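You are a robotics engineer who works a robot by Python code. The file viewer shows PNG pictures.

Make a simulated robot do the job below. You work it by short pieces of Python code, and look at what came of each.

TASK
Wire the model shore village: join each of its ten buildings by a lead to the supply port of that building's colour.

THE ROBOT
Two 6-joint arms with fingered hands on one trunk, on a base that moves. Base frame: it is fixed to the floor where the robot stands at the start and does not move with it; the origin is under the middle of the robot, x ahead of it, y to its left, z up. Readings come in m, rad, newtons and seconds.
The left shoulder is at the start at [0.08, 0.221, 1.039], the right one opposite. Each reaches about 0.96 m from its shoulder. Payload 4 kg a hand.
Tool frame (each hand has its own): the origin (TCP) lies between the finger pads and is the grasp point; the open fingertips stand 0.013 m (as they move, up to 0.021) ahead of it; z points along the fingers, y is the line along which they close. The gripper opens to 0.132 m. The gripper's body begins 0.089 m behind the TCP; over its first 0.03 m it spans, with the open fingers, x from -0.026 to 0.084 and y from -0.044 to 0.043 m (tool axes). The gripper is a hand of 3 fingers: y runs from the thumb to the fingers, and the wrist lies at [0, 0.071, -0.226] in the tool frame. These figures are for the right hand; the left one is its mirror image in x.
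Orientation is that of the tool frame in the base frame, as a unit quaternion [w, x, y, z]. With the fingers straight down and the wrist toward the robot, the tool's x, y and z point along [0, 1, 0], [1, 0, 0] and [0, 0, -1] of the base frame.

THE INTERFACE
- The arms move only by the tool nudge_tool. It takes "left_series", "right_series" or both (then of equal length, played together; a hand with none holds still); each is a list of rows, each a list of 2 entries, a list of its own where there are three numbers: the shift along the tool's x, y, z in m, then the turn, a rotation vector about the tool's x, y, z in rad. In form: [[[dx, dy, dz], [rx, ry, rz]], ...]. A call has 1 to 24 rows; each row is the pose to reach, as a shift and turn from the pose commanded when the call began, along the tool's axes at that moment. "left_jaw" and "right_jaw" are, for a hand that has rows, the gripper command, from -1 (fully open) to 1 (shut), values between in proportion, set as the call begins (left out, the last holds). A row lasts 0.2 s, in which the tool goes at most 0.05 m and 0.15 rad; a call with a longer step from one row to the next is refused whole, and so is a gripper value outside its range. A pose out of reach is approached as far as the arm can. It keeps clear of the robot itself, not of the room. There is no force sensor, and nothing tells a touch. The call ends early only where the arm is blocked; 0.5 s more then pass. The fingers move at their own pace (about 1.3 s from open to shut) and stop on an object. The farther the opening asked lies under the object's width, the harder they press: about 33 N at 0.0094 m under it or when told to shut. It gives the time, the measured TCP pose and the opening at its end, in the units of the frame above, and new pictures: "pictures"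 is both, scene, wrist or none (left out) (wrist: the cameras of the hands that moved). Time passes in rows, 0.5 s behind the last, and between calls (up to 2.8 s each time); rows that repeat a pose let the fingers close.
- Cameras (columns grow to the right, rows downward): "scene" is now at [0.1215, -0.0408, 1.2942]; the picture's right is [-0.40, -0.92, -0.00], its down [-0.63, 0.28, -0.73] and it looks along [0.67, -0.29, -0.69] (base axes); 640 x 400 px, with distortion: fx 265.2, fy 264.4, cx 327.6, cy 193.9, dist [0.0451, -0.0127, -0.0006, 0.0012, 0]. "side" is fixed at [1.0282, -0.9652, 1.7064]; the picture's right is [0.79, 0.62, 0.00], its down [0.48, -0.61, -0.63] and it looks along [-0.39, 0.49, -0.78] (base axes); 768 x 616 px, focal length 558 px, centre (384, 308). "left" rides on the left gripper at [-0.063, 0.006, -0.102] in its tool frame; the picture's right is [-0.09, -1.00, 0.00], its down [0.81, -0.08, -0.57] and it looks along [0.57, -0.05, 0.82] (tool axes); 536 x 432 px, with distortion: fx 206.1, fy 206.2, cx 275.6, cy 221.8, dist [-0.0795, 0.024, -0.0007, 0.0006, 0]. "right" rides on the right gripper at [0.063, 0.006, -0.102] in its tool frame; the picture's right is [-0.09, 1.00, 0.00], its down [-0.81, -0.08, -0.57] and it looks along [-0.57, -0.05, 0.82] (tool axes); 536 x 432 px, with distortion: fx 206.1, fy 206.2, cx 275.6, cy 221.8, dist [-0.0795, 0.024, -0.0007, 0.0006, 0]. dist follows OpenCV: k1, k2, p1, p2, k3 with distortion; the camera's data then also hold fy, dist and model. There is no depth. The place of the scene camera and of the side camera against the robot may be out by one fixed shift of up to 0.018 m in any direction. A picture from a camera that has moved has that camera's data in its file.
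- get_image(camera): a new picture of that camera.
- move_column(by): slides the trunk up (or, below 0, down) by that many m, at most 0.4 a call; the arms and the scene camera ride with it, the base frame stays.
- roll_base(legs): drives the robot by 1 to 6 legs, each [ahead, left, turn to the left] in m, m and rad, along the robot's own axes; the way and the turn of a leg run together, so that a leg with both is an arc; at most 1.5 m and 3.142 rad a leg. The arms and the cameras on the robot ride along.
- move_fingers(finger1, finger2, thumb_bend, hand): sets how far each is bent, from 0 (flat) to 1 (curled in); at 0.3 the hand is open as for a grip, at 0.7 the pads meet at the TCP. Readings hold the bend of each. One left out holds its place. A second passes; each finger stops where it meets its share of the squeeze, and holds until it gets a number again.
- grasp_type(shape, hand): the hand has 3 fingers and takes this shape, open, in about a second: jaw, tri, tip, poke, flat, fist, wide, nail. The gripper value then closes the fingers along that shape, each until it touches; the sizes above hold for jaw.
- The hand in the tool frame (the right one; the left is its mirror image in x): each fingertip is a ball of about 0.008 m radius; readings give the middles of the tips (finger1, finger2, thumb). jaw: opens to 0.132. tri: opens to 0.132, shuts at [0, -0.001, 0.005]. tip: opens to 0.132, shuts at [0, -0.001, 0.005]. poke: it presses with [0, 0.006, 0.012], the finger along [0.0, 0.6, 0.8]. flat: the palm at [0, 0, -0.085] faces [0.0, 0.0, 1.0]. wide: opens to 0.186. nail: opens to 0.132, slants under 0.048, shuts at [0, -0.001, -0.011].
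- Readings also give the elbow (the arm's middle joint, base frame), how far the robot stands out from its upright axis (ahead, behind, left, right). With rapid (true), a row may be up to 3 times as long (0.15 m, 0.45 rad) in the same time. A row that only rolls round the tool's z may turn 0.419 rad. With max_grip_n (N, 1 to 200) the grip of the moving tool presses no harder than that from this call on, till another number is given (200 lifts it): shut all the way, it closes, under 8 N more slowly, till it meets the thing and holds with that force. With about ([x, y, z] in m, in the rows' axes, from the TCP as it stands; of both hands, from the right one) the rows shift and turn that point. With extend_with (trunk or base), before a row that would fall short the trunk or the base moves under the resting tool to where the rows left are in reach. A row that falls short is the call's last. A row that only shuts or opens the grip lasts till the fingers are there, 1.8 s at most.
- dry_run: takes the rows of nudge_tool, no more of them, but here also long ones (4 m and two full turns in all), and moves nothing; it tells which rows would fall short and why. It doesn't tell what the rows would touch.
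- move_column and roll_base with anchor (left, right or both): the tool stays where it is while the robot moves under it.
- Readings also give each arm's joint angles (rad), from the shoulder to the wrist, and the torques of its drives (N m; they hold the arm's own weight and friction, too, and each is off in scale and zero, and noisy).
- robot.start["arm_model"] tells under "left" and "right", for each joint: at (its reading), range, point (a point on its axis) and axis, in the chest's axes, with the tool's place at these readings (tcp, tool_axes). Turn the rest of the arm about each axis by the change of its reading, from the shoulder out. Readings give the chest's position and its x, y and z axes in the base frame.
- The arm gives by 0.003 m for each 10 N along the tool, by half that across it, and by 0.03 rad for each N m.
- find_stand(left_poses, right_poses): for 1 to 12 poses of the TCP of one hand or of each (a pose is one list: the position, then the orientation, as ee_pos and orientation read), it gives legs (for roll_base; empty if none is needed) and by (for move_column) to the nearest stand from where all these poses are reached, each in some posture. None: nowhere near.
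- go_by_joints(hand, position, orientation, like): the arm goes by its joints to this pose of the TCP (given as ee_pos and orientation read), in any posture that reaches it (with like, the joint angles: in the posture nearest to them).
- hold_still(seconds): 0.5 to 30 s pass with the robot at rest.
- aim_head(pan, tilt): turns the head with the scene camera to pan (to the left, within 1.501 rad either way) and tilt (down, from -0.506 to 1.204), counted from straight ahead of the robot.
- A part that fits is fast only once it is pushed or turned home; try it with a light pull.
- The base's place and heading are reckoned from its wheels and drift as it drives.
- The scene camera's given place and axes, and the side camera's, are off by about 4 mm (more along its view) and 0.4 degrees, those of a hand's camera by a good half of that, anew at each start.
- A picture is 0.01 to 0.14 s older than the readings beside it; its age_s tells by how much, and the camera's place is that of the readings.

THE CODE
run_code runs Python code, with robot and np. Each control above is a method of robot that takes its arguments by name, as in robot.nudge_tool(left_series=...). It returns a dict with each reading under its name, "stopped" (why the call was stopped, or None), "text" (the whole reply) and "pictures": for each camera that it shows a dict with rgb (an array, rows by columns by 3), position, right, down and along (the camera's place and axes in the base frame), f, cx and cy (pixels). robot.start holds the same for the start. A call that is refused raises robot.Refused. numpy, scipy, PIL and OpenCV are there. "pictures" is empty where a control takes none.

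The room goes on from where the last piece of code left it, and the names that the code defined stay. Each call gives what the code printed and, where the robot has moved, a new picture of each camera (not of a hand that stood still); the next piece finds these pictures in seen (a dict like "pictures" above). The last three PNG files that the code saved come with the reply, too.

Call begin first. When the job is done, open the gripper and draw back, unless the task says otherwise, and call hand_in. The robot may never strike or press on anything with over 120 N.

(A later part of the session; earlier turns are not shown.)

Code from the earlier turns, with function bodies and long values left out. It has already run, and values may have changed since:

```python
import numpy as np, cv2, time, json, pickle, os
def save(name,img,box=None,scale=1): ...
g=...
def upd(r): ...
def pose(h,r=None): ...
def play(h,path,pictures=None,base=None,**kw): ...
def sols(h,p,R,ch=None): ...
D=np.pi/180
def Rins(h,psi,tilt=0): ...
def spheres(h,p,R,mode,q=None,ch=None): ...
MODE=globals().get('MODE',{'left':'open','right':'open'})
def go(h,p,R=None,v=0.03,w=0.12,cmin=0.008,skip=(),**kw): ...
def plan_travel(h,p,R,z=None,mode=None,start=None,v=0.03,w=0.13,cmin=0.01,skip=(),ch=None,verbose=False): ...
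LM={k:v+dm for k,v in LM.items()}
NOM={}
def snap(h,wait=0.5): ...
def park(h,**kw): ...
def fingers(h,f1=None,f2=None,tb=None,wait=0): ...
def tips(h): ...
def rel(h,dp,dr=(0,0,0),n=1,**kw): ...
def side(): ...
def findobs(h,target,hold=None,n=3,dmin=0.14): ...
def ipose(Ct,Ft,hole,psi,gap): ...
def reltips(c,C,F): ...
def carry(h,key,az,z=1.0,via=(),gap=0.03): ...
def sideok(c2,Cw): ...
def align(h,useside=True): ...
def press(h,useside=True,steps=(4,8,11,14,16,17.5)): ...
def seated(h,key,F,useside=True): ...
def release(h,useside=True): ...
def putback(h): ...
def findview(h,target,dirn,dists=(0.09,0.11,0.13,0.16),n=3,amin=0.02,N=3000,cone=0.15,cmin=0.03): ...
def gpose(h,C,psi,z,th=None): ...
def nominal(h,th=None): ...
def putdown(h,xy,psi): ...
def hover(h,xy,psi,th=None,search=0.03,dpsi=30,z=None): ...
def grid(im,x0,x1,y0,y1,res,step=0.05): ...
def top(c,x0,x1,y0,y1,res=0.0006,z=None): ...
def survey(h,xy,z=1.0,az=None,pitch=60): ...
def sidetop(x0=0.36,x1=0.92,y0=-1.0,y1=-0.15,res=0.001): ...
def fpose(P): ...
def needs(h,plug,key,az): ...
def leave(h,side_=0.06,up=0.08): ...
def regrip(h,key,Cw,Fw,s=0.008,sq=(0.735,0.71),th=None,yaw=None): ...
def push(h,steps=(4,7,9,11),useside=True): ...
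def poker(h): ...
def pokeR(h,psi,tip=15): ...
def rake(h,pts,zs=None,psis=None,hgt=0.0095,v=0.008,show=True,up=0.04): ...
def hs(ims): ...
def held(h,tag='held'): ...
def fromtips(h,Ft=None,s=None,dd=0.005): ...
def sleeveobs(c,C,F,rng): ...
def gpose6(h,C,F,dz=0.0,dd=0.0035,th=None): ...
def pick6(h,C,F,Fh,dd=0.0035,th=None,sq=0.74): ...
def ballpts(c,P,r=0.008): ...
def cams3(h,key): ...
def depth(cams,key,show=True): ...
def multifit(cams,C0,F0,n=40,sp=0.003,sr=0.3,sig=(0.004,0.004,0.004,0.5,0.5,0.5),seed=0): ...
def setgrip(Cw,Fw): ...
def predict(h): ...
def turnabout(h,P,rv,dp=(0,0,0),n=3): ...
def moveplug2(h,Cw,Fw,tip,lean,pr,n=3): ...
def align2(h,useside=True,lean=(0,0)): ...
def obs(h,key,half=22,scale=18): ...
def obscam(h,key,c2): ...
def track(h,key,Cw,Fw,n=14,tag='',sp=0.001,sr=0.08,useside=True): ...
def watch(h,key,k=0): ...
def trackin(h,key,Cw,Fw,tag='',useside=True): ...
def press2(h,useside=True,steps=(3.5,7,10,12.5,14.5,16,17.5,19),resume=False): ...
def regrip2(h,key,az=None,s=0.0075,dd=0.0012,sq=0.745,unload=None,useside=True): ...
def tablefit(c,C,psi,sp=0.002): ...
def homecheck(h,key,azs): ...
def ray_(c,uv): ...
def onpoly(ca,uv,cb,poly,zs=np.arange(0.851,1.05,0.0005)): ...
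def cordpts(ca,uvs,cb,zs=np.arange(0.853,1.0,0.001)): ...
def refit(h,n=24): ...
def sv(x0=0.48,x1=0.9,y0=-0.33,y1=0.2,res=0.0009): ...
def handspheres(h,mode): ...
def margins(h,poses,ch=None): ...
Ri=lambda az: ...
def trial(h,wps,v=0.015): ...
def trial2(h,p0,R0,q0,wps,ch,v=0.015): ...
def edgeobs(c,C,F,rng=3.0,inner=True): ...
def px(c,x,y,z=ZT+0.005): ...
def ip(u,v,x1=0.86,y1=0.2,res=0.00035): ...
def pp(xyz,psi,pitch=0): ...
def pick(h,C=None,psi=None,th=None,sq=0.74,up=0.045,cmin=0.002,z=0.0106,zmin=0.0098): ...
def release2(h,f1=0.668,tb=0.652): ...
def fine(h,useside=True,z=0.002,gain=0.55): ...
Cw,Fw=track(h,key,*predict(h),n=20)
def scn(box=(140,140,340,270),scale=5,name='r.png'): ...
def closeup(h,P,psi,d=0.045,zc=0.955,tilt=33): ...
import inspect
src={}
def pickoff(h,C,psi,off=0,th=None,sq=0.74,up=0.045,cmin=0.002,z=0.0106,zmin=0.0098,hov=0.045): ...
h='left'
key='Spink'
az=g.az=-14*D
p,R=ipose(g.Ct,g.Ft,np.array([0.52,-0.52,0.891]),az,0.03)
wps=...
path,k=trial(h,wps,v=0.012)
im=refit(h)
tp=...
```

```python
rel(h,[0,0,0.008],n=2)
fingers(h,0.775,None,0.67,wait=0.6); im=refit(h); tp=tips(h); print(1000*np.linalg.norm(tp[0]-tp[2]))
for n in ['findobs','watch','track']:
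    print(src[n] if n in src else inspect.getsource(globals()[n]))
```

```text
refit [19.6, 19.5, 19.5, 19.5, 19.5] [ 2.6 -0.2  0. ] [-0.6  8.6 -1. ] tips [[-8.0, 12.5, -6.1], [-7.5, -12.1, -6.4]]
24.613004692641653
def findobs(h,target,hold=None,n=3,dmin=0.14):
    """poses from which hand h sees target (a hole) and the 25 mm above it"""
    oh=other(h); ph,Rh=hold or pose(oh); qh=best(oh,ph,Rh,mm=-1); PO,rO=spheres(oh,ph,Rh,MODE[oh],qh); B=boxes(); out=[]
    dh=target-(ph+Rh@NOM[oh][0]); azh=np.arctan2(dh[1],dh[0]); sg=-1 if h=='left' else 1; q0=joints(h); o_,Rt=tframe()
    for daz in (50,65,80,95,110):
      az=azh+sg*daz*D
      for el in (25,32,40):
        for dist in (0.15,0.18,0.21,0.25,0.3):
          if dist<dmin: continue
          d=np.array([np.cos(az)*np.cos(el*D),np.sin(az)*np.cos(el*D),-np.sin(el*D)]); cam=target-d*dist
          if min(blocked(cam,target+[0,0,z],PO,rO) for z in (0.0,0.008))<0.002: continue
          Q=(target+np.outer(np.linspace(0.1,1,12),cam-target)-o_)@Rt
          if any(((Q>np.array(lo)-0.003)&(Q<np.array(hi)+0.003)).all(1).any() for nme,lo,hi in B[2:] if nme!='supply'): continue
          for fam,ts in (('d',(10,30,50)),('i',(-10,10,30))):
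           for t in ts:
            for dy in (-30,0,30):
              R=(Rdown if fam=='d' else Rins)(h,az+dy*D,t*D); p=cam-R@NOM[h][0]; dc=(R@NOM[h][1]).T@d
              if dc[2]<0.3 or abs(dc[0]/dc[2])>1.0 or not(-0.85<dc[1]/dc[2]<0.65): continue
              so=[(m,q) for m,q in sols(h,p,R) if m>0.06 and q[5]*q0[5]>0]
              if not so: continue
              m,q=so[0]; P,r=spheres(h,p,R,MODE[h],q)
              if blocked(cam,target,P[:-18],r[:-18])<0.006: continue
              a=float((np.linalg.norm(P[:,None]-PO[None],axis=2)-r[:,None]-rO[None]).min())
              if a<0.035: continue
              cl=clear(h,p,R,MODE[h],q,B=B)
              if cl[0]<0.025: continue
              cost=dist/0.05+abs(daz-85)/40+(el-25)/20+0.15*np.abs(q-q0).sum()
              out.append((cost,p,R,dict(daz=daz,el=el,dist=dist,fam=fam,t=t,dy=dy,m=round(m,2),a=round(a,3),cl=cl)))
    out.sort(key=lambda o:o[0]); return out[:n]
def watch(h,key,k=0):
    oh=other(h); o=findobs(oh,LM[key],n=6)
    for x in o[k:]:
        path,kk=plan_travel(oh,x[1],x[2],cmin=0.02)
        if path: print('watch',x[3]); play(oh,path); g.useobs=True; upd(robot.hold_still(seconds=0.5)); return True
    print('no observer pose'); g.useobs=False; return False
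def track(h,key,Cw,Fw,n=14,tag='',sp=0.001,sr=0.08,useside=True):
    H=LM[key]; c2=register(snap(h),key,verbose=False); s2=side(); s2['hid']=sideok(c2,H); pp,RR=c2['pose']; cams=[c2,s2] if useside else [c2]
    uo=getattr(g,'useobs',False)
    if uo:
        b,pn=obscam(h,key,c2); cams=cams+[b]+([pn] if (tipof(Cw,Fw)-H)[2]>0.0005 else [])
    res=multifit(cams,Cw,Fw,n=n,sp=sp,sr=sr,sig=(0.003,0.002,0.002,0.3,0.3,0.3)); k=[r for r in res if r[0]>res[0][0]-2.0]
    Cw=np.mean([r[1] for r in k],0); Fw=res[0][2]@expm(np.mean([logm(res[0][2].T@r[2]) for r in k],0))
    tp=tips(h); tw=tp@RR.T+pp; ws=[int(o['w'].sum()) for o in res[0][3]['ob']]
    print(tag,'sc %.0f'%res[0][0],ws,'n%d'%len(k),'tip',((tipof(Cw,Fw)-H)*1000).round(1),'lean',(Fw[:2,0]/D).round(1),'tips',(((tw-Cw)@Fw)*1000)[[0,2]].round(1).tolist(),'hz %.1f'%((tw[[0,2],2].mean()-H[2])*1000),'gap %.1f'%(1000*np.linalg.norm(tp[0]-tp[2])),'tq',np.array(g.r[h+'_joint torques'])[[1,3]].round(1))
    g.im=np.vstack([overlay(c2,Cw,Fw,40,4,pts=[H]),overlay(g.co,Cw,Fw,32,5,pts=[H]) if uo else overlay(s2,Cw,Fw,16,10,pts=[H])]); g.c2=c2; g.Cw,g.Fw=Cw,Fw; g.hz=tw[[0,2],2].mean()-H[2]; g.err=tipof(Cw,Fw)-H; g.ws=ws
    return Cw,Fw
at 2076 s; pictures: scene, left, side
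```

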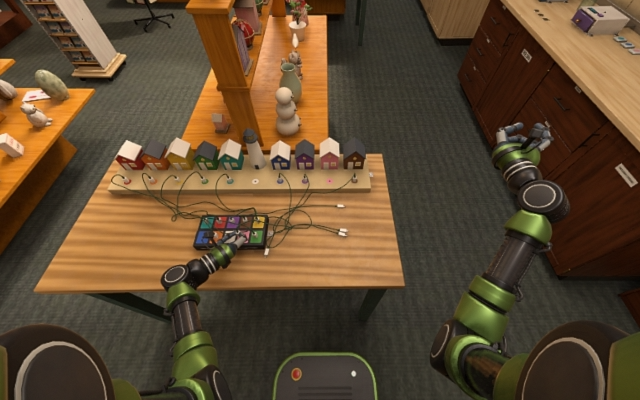

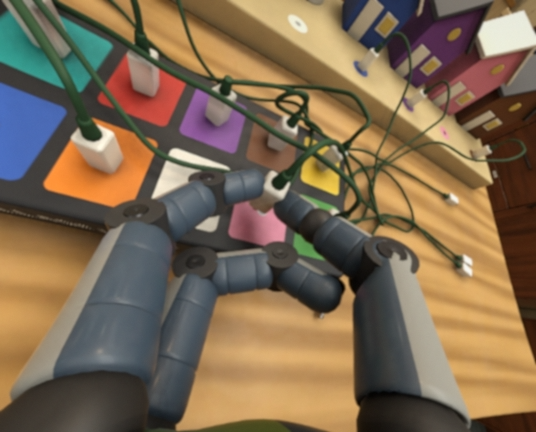

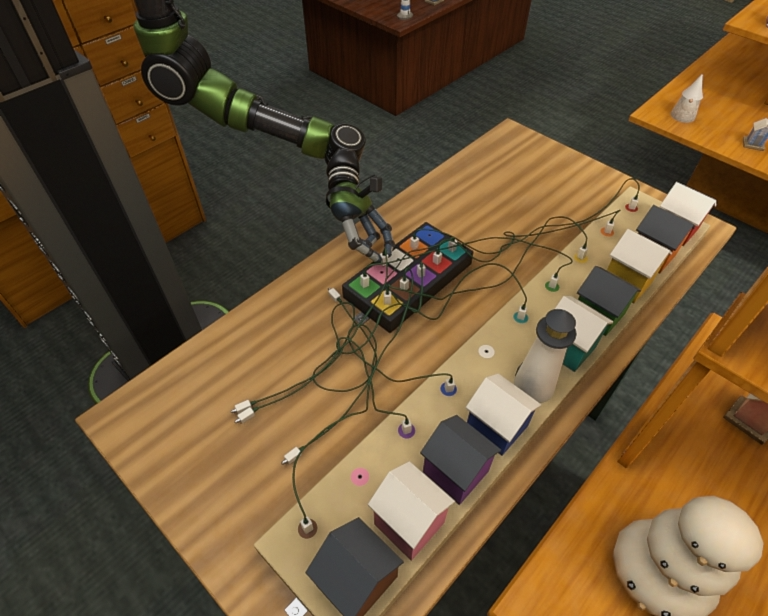

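```python
s='''
def listobs(oh,key,zlow=0.93,n=8):
    o=findobs(oh,LM[key],n=200); out=[]
    for cst,p,R,d in o:
        q=[q for m,q in sols(oh,p,R) if q[5]<0]
        if not q: continue
        P,r=spheres(oh,p,R,MODE[oh],q[0]); i=(P[:,2]-r).argmin(); lo=(P[i,2]-r[i])
        if lo>zlow: out.append((p,R)); print(len(out)-1,round(cst,1),d,'cam',(p+R@NOM[oh][0]).round(3),'low',P[i].round(3),round(lo,3))
        if len(out)>=n: break
    return out
'''
open('/workdir/lib35.py','a').write(s); exec(s)
O=listobs('right',key,0.89,14)
```

```text
0 5.5 {'daz': 80, 'el': 40, 'dist': 0.21, 'fam': 'i', 't': 30, 'dy': 0, 'm': 1.11, 'a': 0.04, 'cl': (0.038557620236001476, 'supply', 0)} cam [ 0.442 -0.498  1.026] low [ 0.481 -0.448  0.917] 0.909
1 5.6 {'daz': 80, 'el': 40, 'dist': 0.21, 'fam': 'i', 't': 30, 'dy': 30, 'm': 0.73, 'a': 0.036, 'cl': (0.052800603101283636, 'supply', 3)} cam [ 0.442 -0.498  1.026] low [ 0.451 -0.436  0.917] 0.909
2 5.7 {'daz': 95, 'el': 40, 'dist': 0.21, 'fam': 'i', 't': 30, 'dy': 0, 'm': 0.92, 'a': 0.045, 'cl': (0.029376163631115455, 'supply', 0)} cam [ 0.47  -0.529  1.026] low [ 0.494 -0.471  0.917] 0.909
3 5.7 {'daz': 110, 'el': 25, 'dist': 0.21, 'fam': 'd', 't': 50, 'dy': -30, 'm': 1.04, 'a': 0.039, 'cl': (0.03258486489053261, 'Sgreen', 1)} cam [ 0.492 -0.579  0.98 ] low [ 0.581 -0.501  0.95 ] 0.942
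4 5.8 {'daz': 80, 'el': 25, 'dist': 0.25, 'fam': 'i', 't': 10, 'dy': 30, 'm': 0.68, 'a': 0.059, 'cl': (0.04412807534641244, 'table', 27)} cam [ 0.388 -0.535  0.997] low [ 0.389 -0.683  0.955] 0.895
5 5.9 {'daz': 95, 'el': 40, 'dist': 0.21, 'fam': 'i', 't': 30, 'dy': 30, 'm': 0.46, 'a': 0.039, 'cl': (0.041032447168971364, 'supply', 2)} cam [ 0.47  -0.529  1.026] low [ 0.462 -0.467  0.917] 0.909
6 5.9 {'daz': 80, 'el': 25, 'dist': 0.25, 'fam': 'i', 't': 10, 'dy': 0, 'm': 0.83, 'a': 0.072, 'cl': (0.04714358037588219, 'table', 11)} cam [ 0.388 -0.535  0.997] low [ 0.315 -0.663  0.955] 0.895
7 5.9 {'daz': 80, 'el': 40, 'dist': 0.21, 'fam': 'i', 't': 30, 'dy': -30, 'm': 0.91, 'a': 0.038, 'cl': (0.03665178984959288, 'supply', 14)} cam [ 0.442 -0.498  1.026] low [ 0.501 -0.474  0.917] 0.909
8 5.9 {'daz': 95, 'el': 25, 'dist': 0.25, 'fam': 'i', 't': 10, 'dy': 0, 'm': 0.77, 'a': 0.076, 'cl': (0.04412807534641244, 'table', 27)} cam [ 0.427 -0.579  0.997] low [ 0.39  -0.722  0.955] 0.895
9 5.9 {'daz': 80, 'el': 32, 'dist': 0.25, 'fam': 'i', 't': 30, 'dy': 0, 'm': 1.1, 'a': 0.082, 'cl': (0.05569558774338191, 'table', 14)} cam [ 0.4   -0.527  1.024] low [ 0.438 -0.477  0.915] 0.907
10 6.0 {'daz': 80, 'el': 32, 'dist': 0.25, 'fam': 'i', 't': 30, 'dy': 30, 'm': 0.7, 'a': 0.073, 'cl': (0.05569558774338191, 'table', 14)} cam [ 0.4   -0.527  1.024] low [ 0.408 -0.464  0.915] 0.907
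11 6.1 {'daz': 95, 'el': 32, 'dist': 0.25, 'fam': 'i', 't': 30, 'dy': 0, 'm': 0.87, 'a': 0.091, 'cl': (0.05569558774338191, 'table', 14)} cam [ 0.437 -0.568  1.024] low [ 0.461 -0.51   0.915] 0.907
12 6.1 {'daz': 95, 'el': 25, 'dist': 0.25, 'fam': 'i', 't': 10, 'dy': -30, 'm': 0.61, 'a': 0.087, 'cl': (0.04714358037588219, 'table', 11)} cam [ 0.427 -0.579  0.997] low [ 0.323 -0.684  0.955] 0.895
13 6.1 {'daz': 110, 'el': 32, 'dist': 0.21, 'fam': 'd', 't': 50, 'dy': -30, 'm': 1.0, 'a': 0.04, 'cl': (0.04171817827593737, 'Sgreen', 0)} cam [ 0.498 -0.568  1.002] low [ 0.586 -0.49   0.973] 0.965
at 2076 s; pictures: none, as the robot has not moved
```

```python
path,k=plan_travel('right',*O[0],cmin=0.02,z=1.03); print(k)
play('right',path); g.useobs=True; upd(robot.hold_still(seconds=0.5))
Cw,Fw=track(h,key,*predict(h),useside=False); setgrip(Cw,Fw); save('m.png',cv2.resize(g.im,None,fx=1.5,fy=1.5))
```

```text
[{'m': 0.363, 'c': (0.0386, 'supply', 0), 'a': 0.015, 'q': array([-0.7559,  0.1014,  0.    ,  1.1693,  1.3158, -0.6844,  0.3537])}, {'m': 0.386, 'c': (0.0386, 'supply', 0), 'a': 0.015, 'q': array([-0.7559,  0.1014,  0.    ,  1.1693,  1.3158, -0.6844,  0.3537])}, {'m': 0.622, 'c': (0.0386, 'supply', 0), 'a': 0.015, 'q': array([-0.7559,  0.1014,  0.    ,  1.1693,  1.3158, -0.6844,  0.3537])}]
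Traceback (most recent call last):
  File "code318", line 2, in <module>
    play('right',path); g.useobs=True; upd(robot.hold_still(seconds=0.5))
    ~~~~^^^^^^^^^^^^^^
TypeError: object of type 'NoneType' has no len()
at 2076 s; pictures: none, as the robot has not moved
```

```python
for i in (9,11,2):
    path,k=plan_travel('right',*O[i],cmin=0.02); print(i,k)
    if path and k['a']>0.03: break
play('right',path); g.useobs=True; upd(robot.hold_still(seconds=0.5))
Cw,Fw=track(h,key,*predict(h),useside=False); setgrip(Cw,Fw); save('m.png',cv2.resize(g.im,None,fx=1.5,fy=1.5))
```

```text
9 {'m': 0.439, 'c': (0.0557, 'table', 14), 'a': 0.082, 'q': array([-0.763 , -0.0406,  0.    ,  1.3256,  1.2987, -0.6816,  0.3785])}
 sc 36 [27, 18, 8] n13 tip [-1.3  9.2  7.6] lean [-2.4  1.3] tips [[-6.0, 11.8, -4.8], [-5.4, -12.8, -4.4]] hz 35.5 gap 24.6 tq [9.7 8. ]
at 2084 s; pictures: scene, right, side, m.png
```

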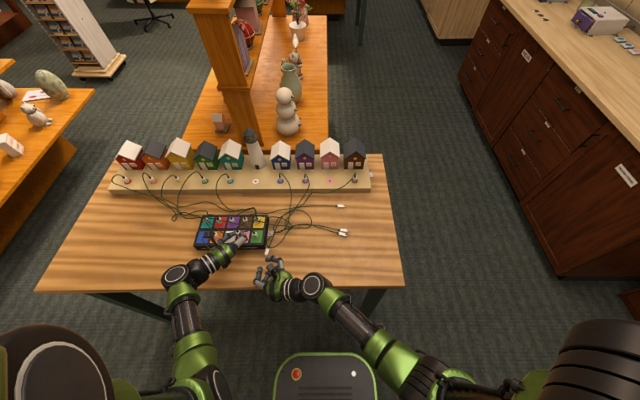

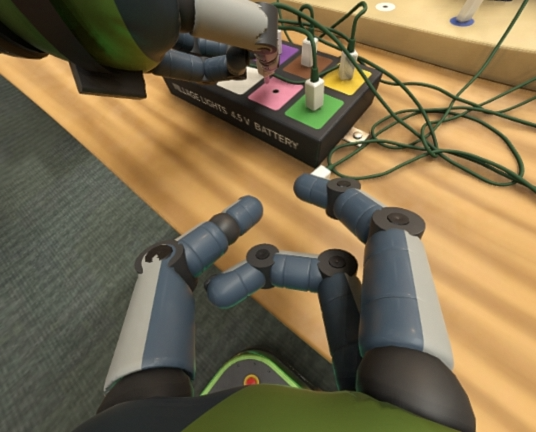

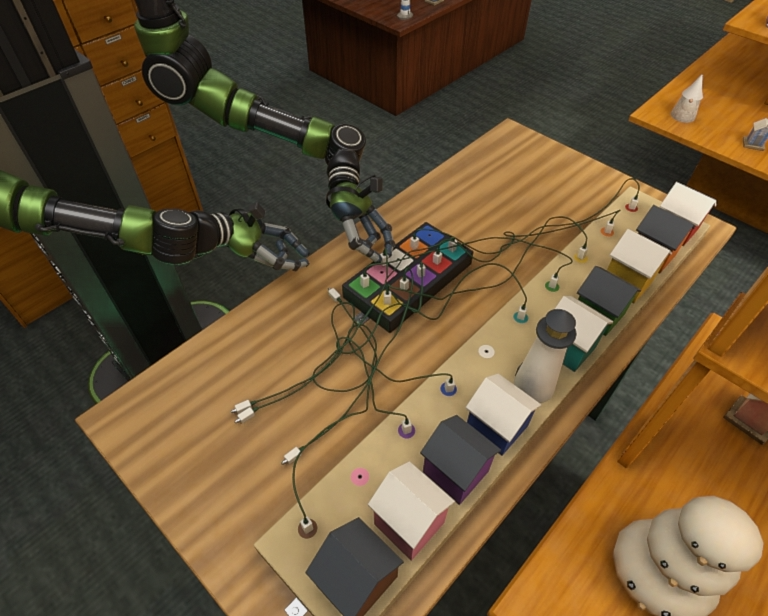

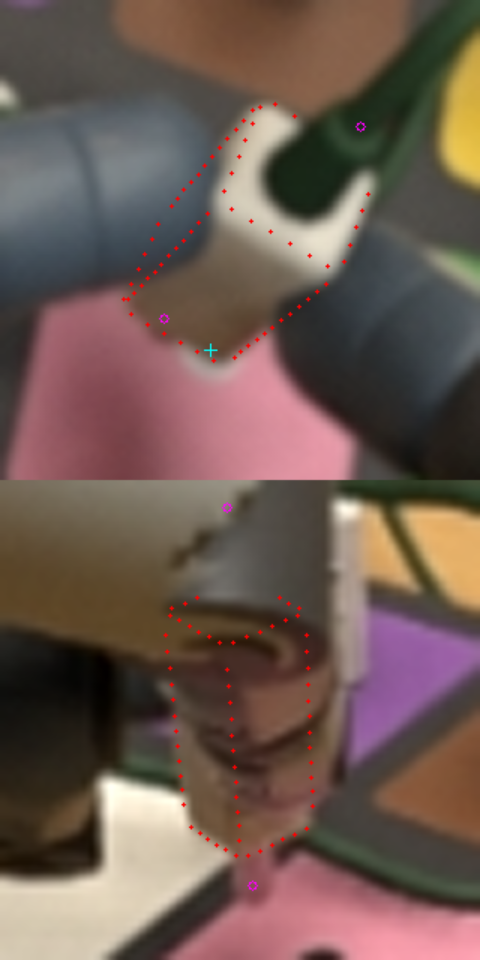

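```python
H=LM[key]; moveplug2(h,Cw,Fw,H+[0,0,0.005],(0,0),g.c2['pose'],n=3)
print(fine(h,useside=False)); save('m.png',cv2.resize(g.im,None,fx=1.5,fy=1.5))
save('v1.png',g.co['rgb'],box=(235,45,325,125),scale=9)
```

```text
sc 32 [26, 9, 8] n12 tip [-1.3 -2.3  4.7] lean [-1.1 -1.4] tips [[-6.1, 12.0, -4.5], [-4.7, -12.6, -4.4]] hz 32.2 gap 24.6 tq [9.  8.2]
 sc 32 [23, 10, 7] n14 tip [-0.2 -1.7  4.3] lean [-2.1 -2.3] tips [[-6.1, 12.3, -3.7], [-4.2, -12.2, -4.6]] hz 31.5 gap 24.6 tq [9.6 8.1]
 sc 32 [25, 9, 8] n12 tip [-0.3 -0.5  2.7] lean [-2.3 -2.4] tips [[-6.1, 12.3, -3.6], [-4.2, -12.2, -4.8]] hz 29.9 gap 24.6 tq [9.6 8.1]
 sc 30 [23, 9, 8] n13 tip [-0.6  0.2  2.7] lean [-2.6 -2.1] tips [[-6.1, 12.3, -3.7], [-4.2, -12.2, -4.6]] hz 29.9 gap 24.6 tq [9.5 8.2]
 sc 31 [25, 8, 8] n12 tip [ 0.7 -0.1  1.7] lean [-2.  -1.8] tips [[-5.9, 12.2, -3.6], [-4.3, -12.3, -4.6]] hz 28.9 gap 24.6 tq [9.3 8.1]
 sc 31 [25, 9, 8] n12 tip [-0.3 -0.4  1.8] lean [-1.9 -2.4] tips [[-6.1, 12.4, -3.6], [-4.3, -12.2, -4.8]] hz 29.1 gap 24.6 tq [9.2 8.1]
True
at 2092 s; pictures: scene, left, side, m.png, v1.png
```

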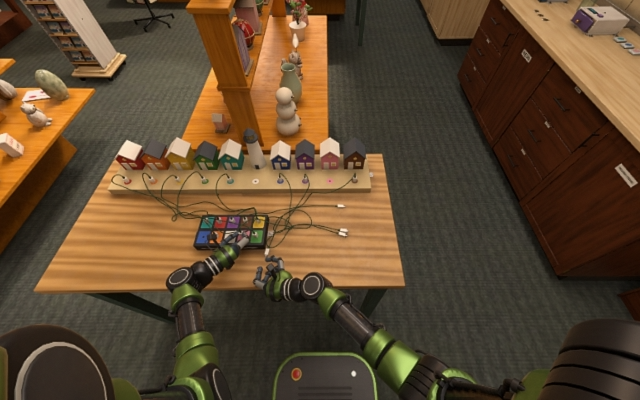

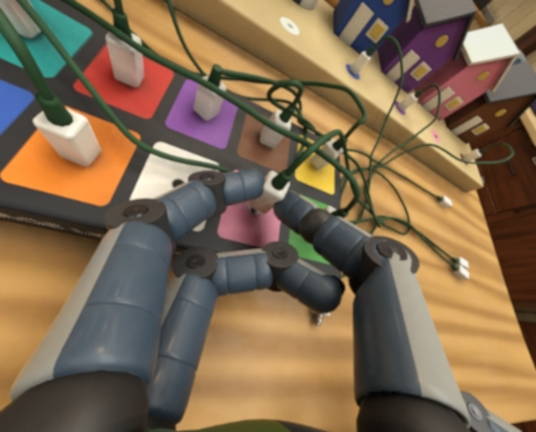

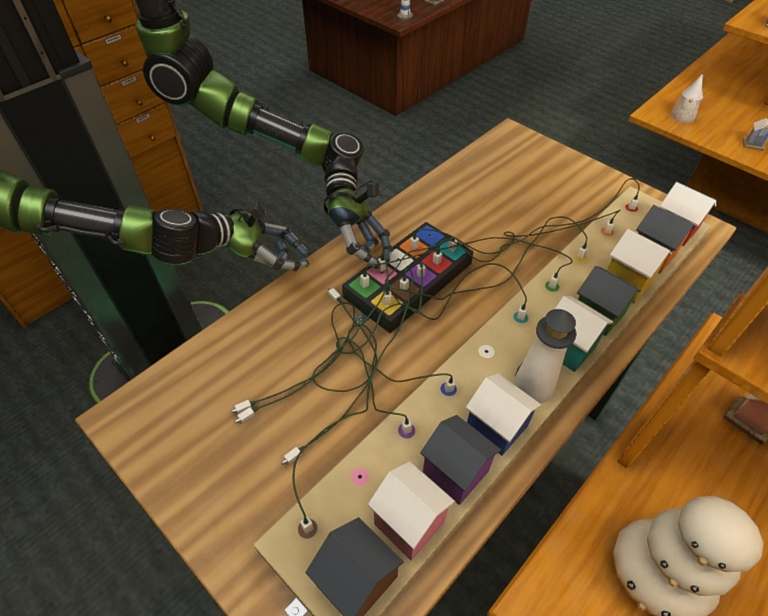

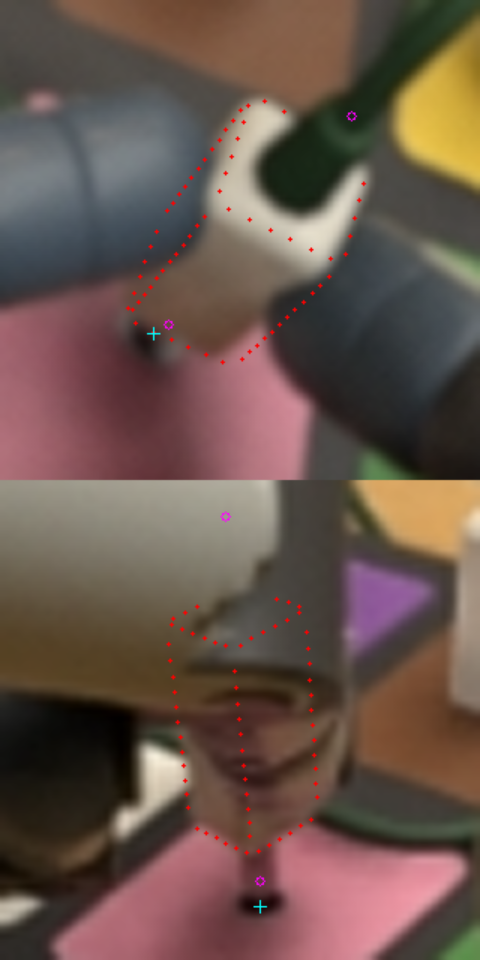

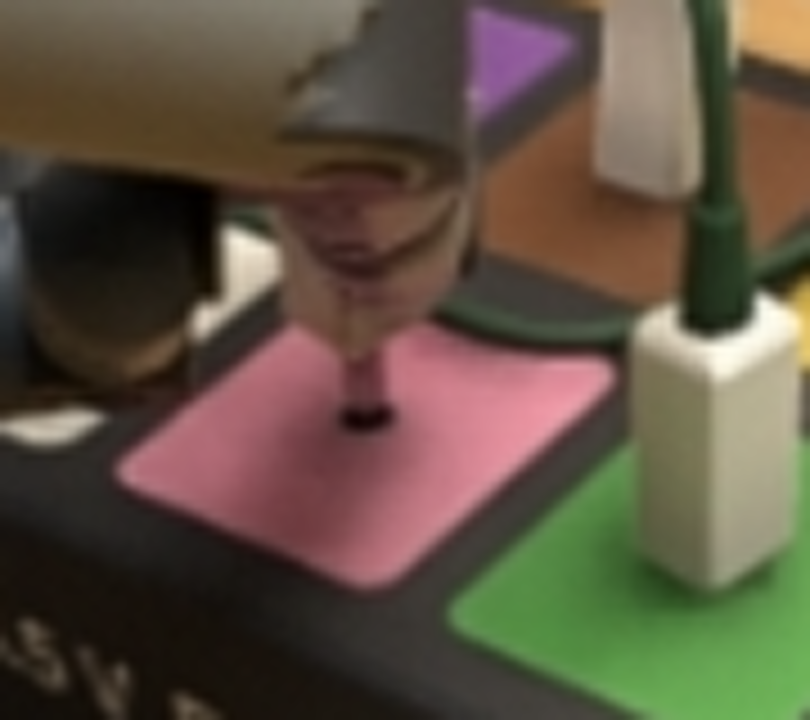

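```python
ok=press2(h,useside=False); print(ok)
save('v1.png',g.co['rgb'],box=(235,45,325,125),scale=9)
```

```text
3.5 sc 25 n6 tip [-0.3 -0.  -1.4] lean [-4.  -1.8] yaw -16 tips [[-6.1, 12.2, -3.9], [-4.2, -12.4, -4.5]] hz 25.8 gap 24.6 tq [9.  7.1]
 7.0 sc 23 n6 tip [-0.3  0.  -3.7] lean [-3.  -1.9] yaw -17 tips [[-5.5, 12.3, -3.9], [-3.6, -11.7, -3.3]] hz 22.9 gap 24.1 tq [7.5 5.8]
10.0 sc 20 n6 tip [-0.4  0.1 -4.7] lean [-2.6 -1.5] yaw -16 tips [[-5.5, 11.8, -3.2], [-3.3, -11.5, -3.3]] hz 21.7 gap 23.4 tq [6.3 4.2]
12.5 sc 16 n6 tip [ -0.   -0.2 -10. ] lean [-4.  -0.1] yaw -18 tips [[-7.1, 12.1, -5.1], [-5.3, -11.2, -4.3]] hz 18.5 gap 23.4 tq [7.4 5.4]
True
at 2098 s; pictures: scene, left, side, m.png, v1.png
```

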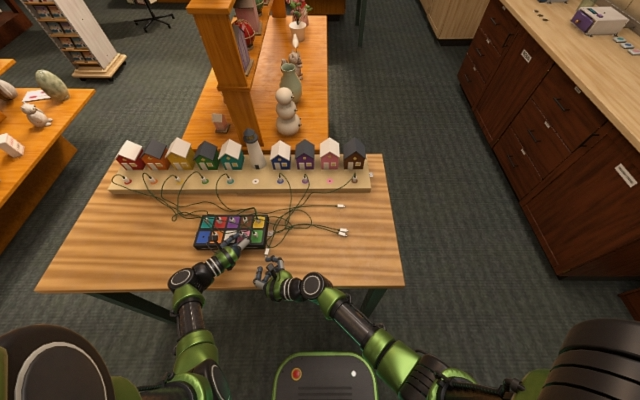

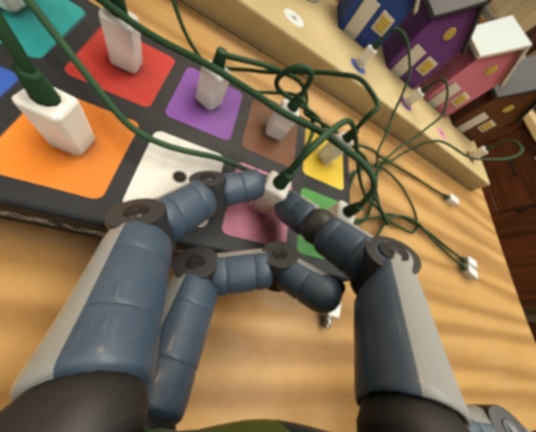

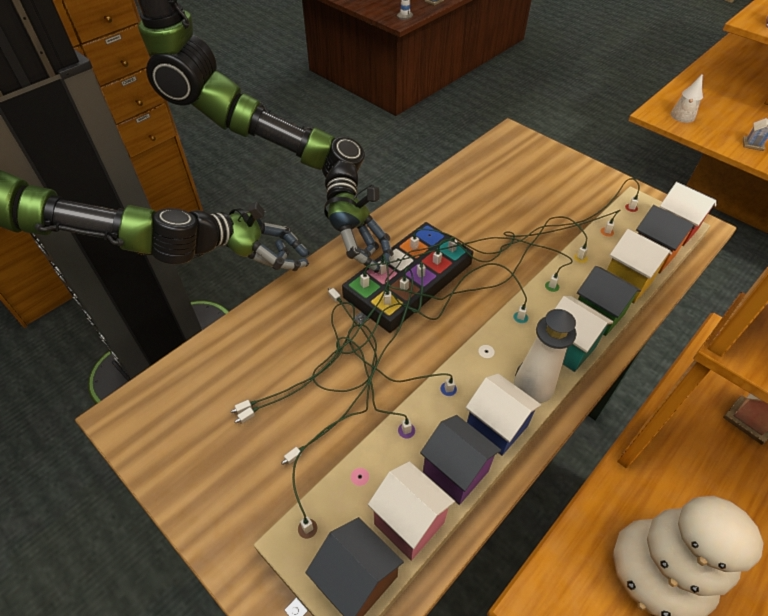

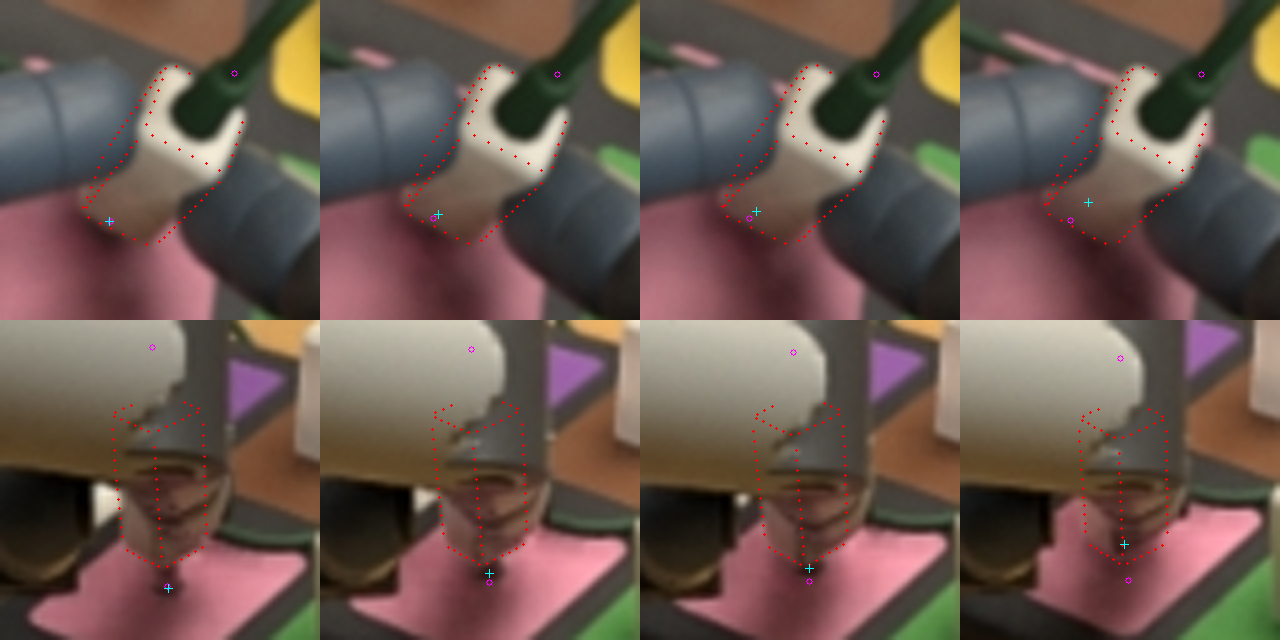

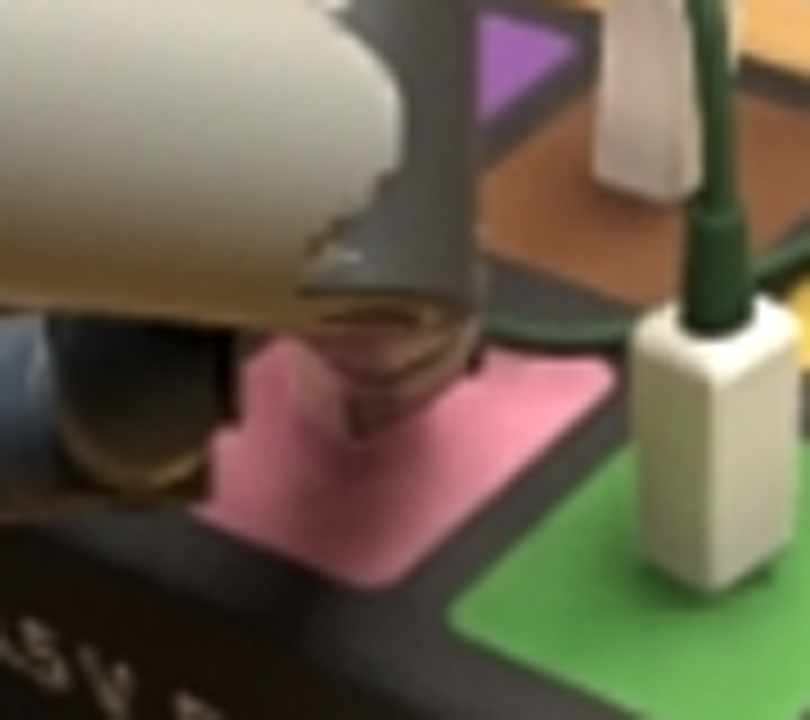

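```python
ok=press2(h,useside=False,resume=True,steps=(14,)); print(ok)
release2(h)
go(h,pose(h)[0]+[-0.03,0,0.06],v=0.015,cmin=0.003)
c=snap('right'); print(depth([c],key)); g.useobs=False
save('v1.png',c['rgb'],box=(235,45,345,125),scale=8)
```

```text
14.0 sc 16 n3 tip [  0.1   0.1 -10.2] lean [0.1 5.7] yaw -17 tips [[-6.2, 13.3, -5.0], [-4.8, -13.1, 1.2]] hz 17.2 gap 27.2 tq [7.1 6.2]
True
gap 35.6 [0.66, 1.0, 0.64]
seated Spink tip [ 0.2  0.4 -8.5] lean [2.4 0.5] rms 1.32 reg 148
Spink sc 37.2 depth [-9.0, -9.1, -9.0, -9.0, -9.1] sd 0.32 yaw -17 lean [ 1.6 -1.5] dist [0.25] reg [186]
(array([ 0.5754, -0.4073,  0.9041]), array([[ 0.0288,  0.2959,  0.9548],
       [-0.0263,  0.9551, -0.2952],
       [-0.9992, -0.0166,  0.0353]]))
at 2106 s; pictures: scene, left, side, m.png, s.png, v1.png
```

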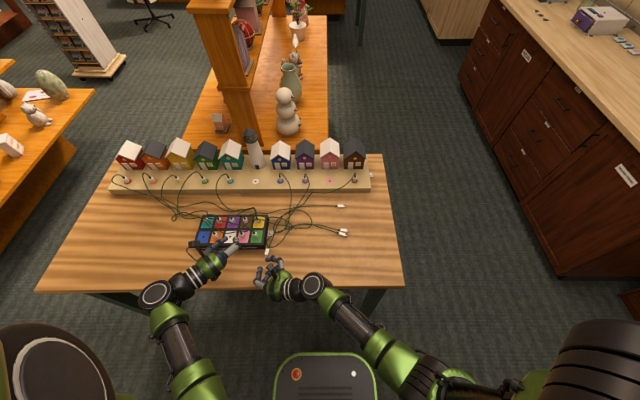

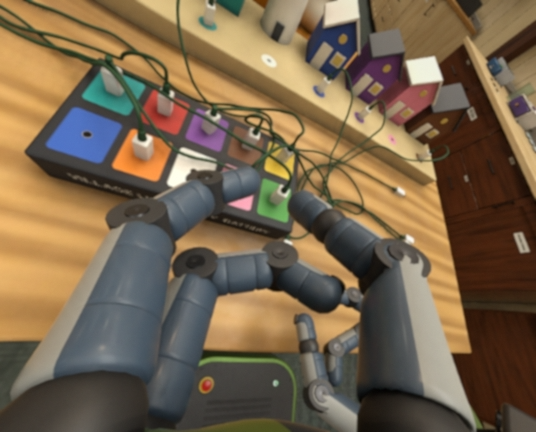

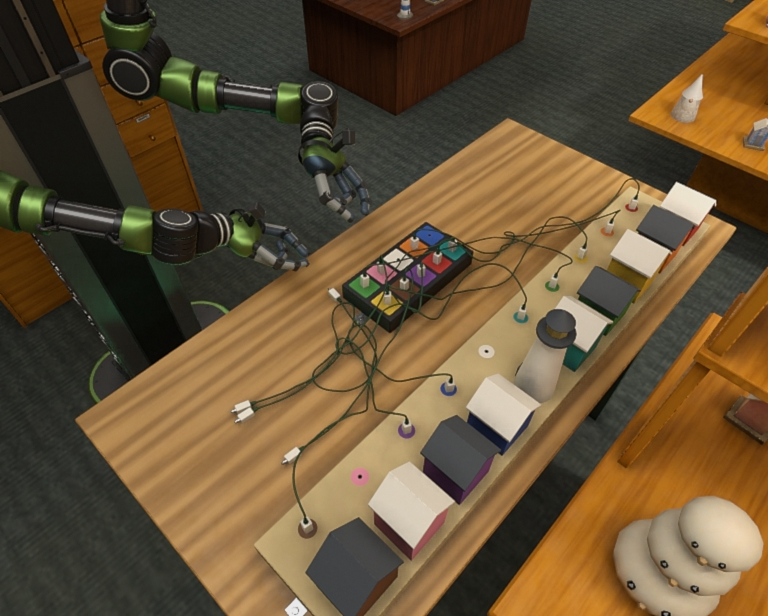

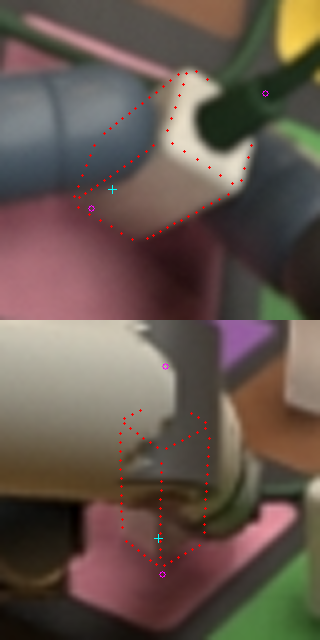

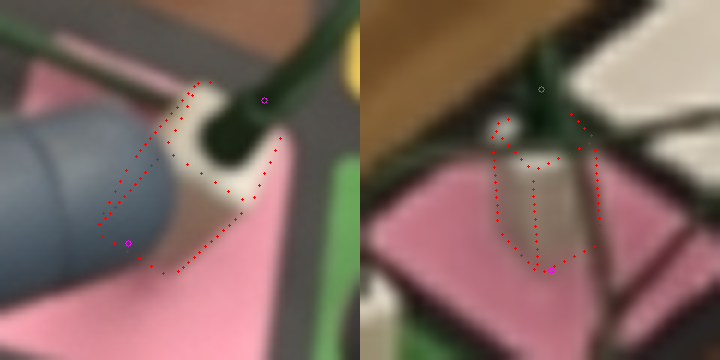

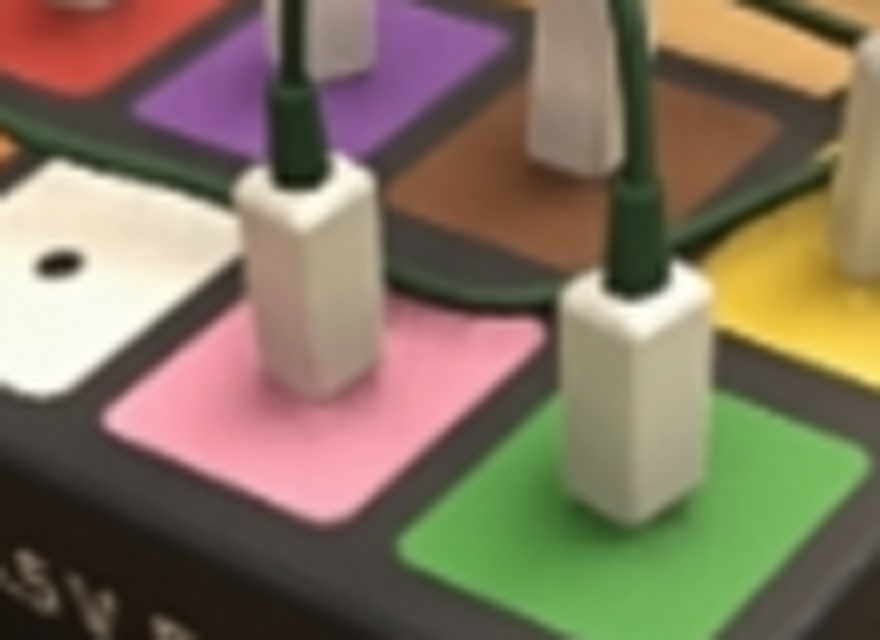

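```python
park('left'); h='right'
fingers(h,0.36,None,0.5,wait=0.8)
c=survey(h,(0.52,-0.62),1.0,az=0,pitch=58)
save('v1.png',top(c,0.48,0.80,-0.84,-0.44,0.0004))
c2=survey(h,(0.50,-0.57),0.955,az=0,pitch=58)
save('v2.png',top(c2,0.49,0.70,-0.72,-0.47,0.00025))
```

```text
at 2115 s; pictures: scene, right, left, side, v1.png, v2.png
```

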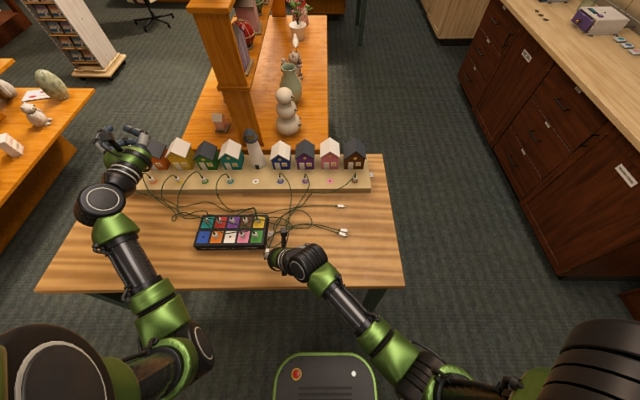

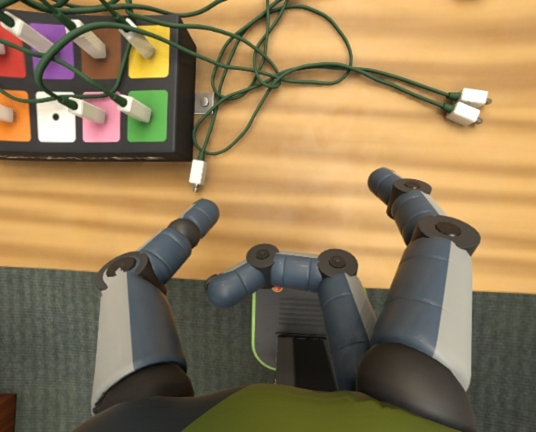

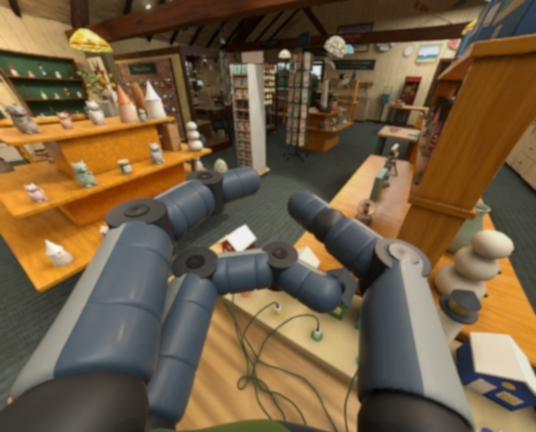

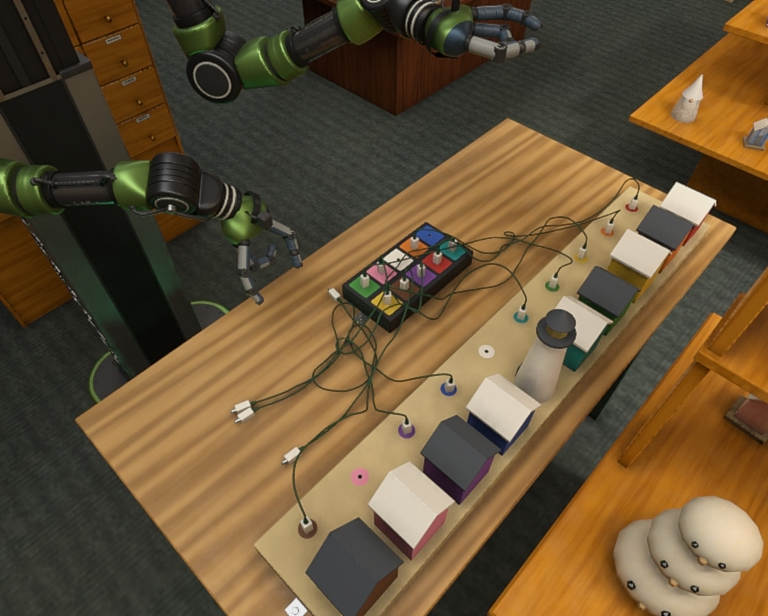

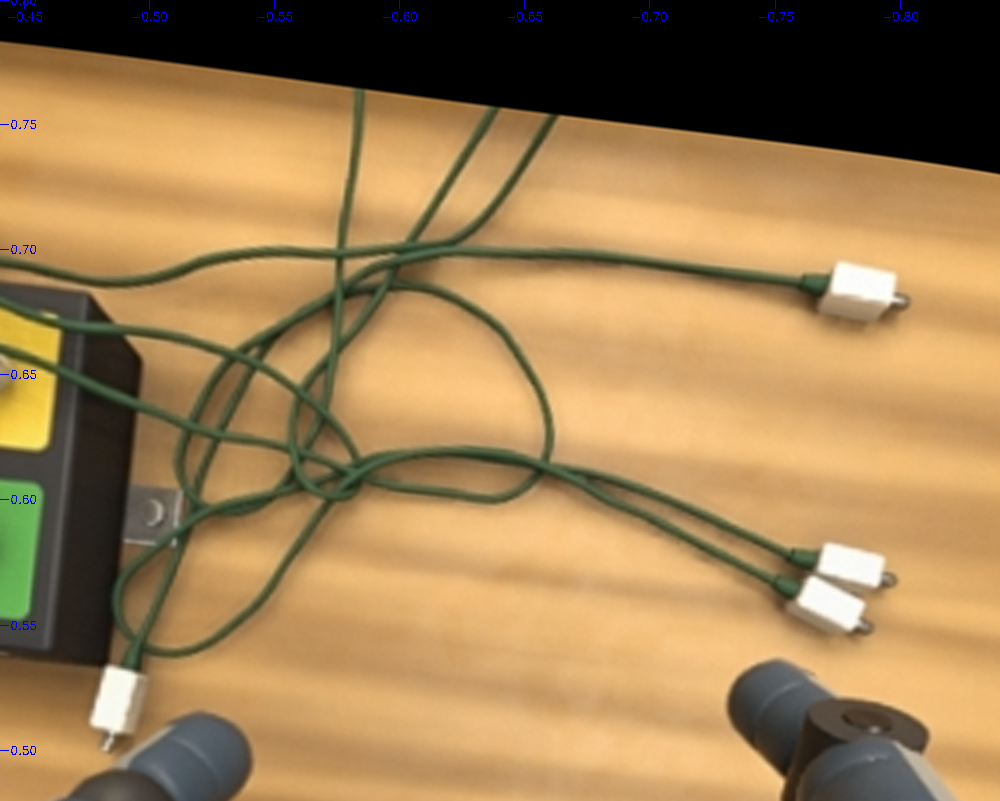

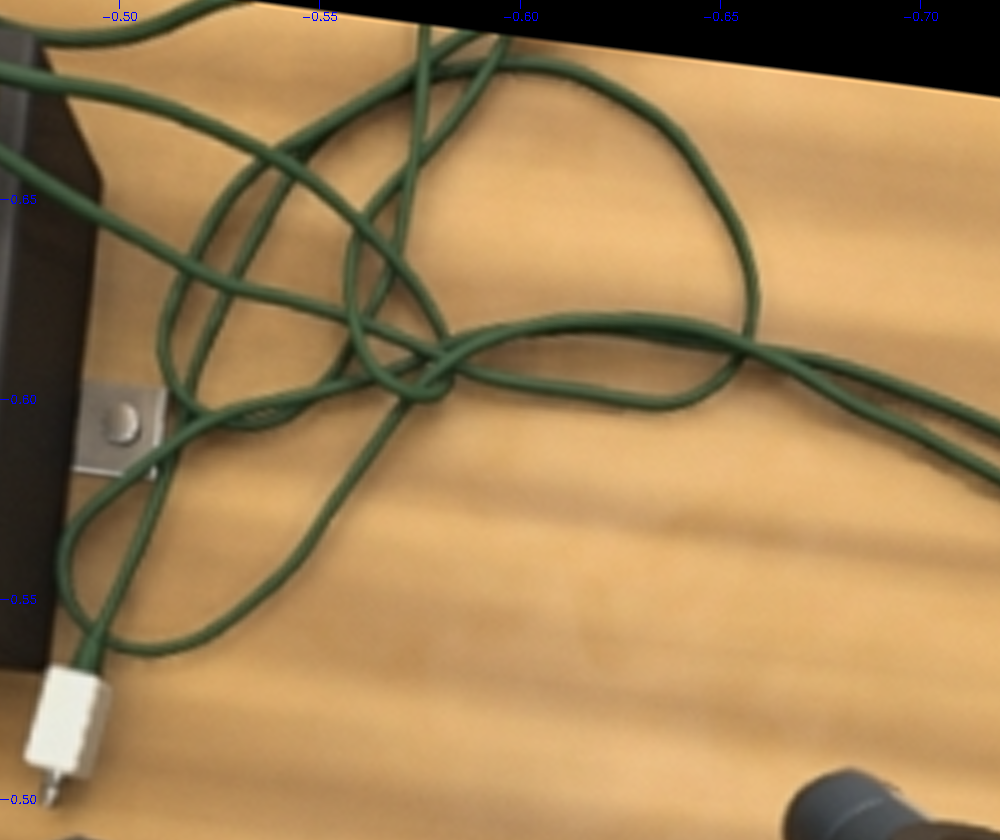

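```python
ims=[]
c3=closeup(h,(0.60,-0.55),0,d=0.10,zc=0.935,tilt=55)
if c3: save('v1.png',c3['rgb'],box=(60,0,480,260),scale=3)
c4=closeup(h,(0.68,-0.59),60,d=0.06,zc=0.975,tilt=33)
if c4: save('v2.png',c4['rgb'],box=(60,0,480,260),scale=3)
```

```text
no 0 [(-8, (0.06058292641692143, 'table', 0)), (-8, (0.08632804068539457, 'table', 0))]
no 60 [(-8, (0.05534702521322921, 'table', 0)), (-8, (0.07889005064625276, 'Sgreen', 14))]
at 2115 s; pictures: none, as the robot has not moved
```

```python
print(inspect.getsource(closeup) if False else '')
def lookat(h,P,az,dist,el,tilt):
    d=np.array([np.cos(az*D)*np.cos(el*D),np.sin(az*D)*np.cos(el*D),-np.sin(el*D)]); cam=np.array(P)-d*dist
    R=Rins(h,az*D,tilt*D); p=cam-R@NOM[h][0]; path,k=plan_travel(h,p,R,cmin=0.012)
    if path is None: print('no',az,[(c['m'],c['c']) for c in k][:2]); return None
    play(h,path); print(p.round(3)); return snap(h)
c3=lookat(h,(0.60,-0.56,0.86),20,0.2,32,8)
if c3: save('v1.png',c3['rgb'],box=(100,60,460,270),scale=4)
c4=survey(h,(0.62,-0.60),0.98,az=20,pitch=58)
save('v2.png',c4['rgb'],box=(60,0,480,260),scale=3)
```

```text
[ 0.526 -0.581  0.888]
at 2120 s; pictures: scene, right, side, v1.png, v2.png
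```

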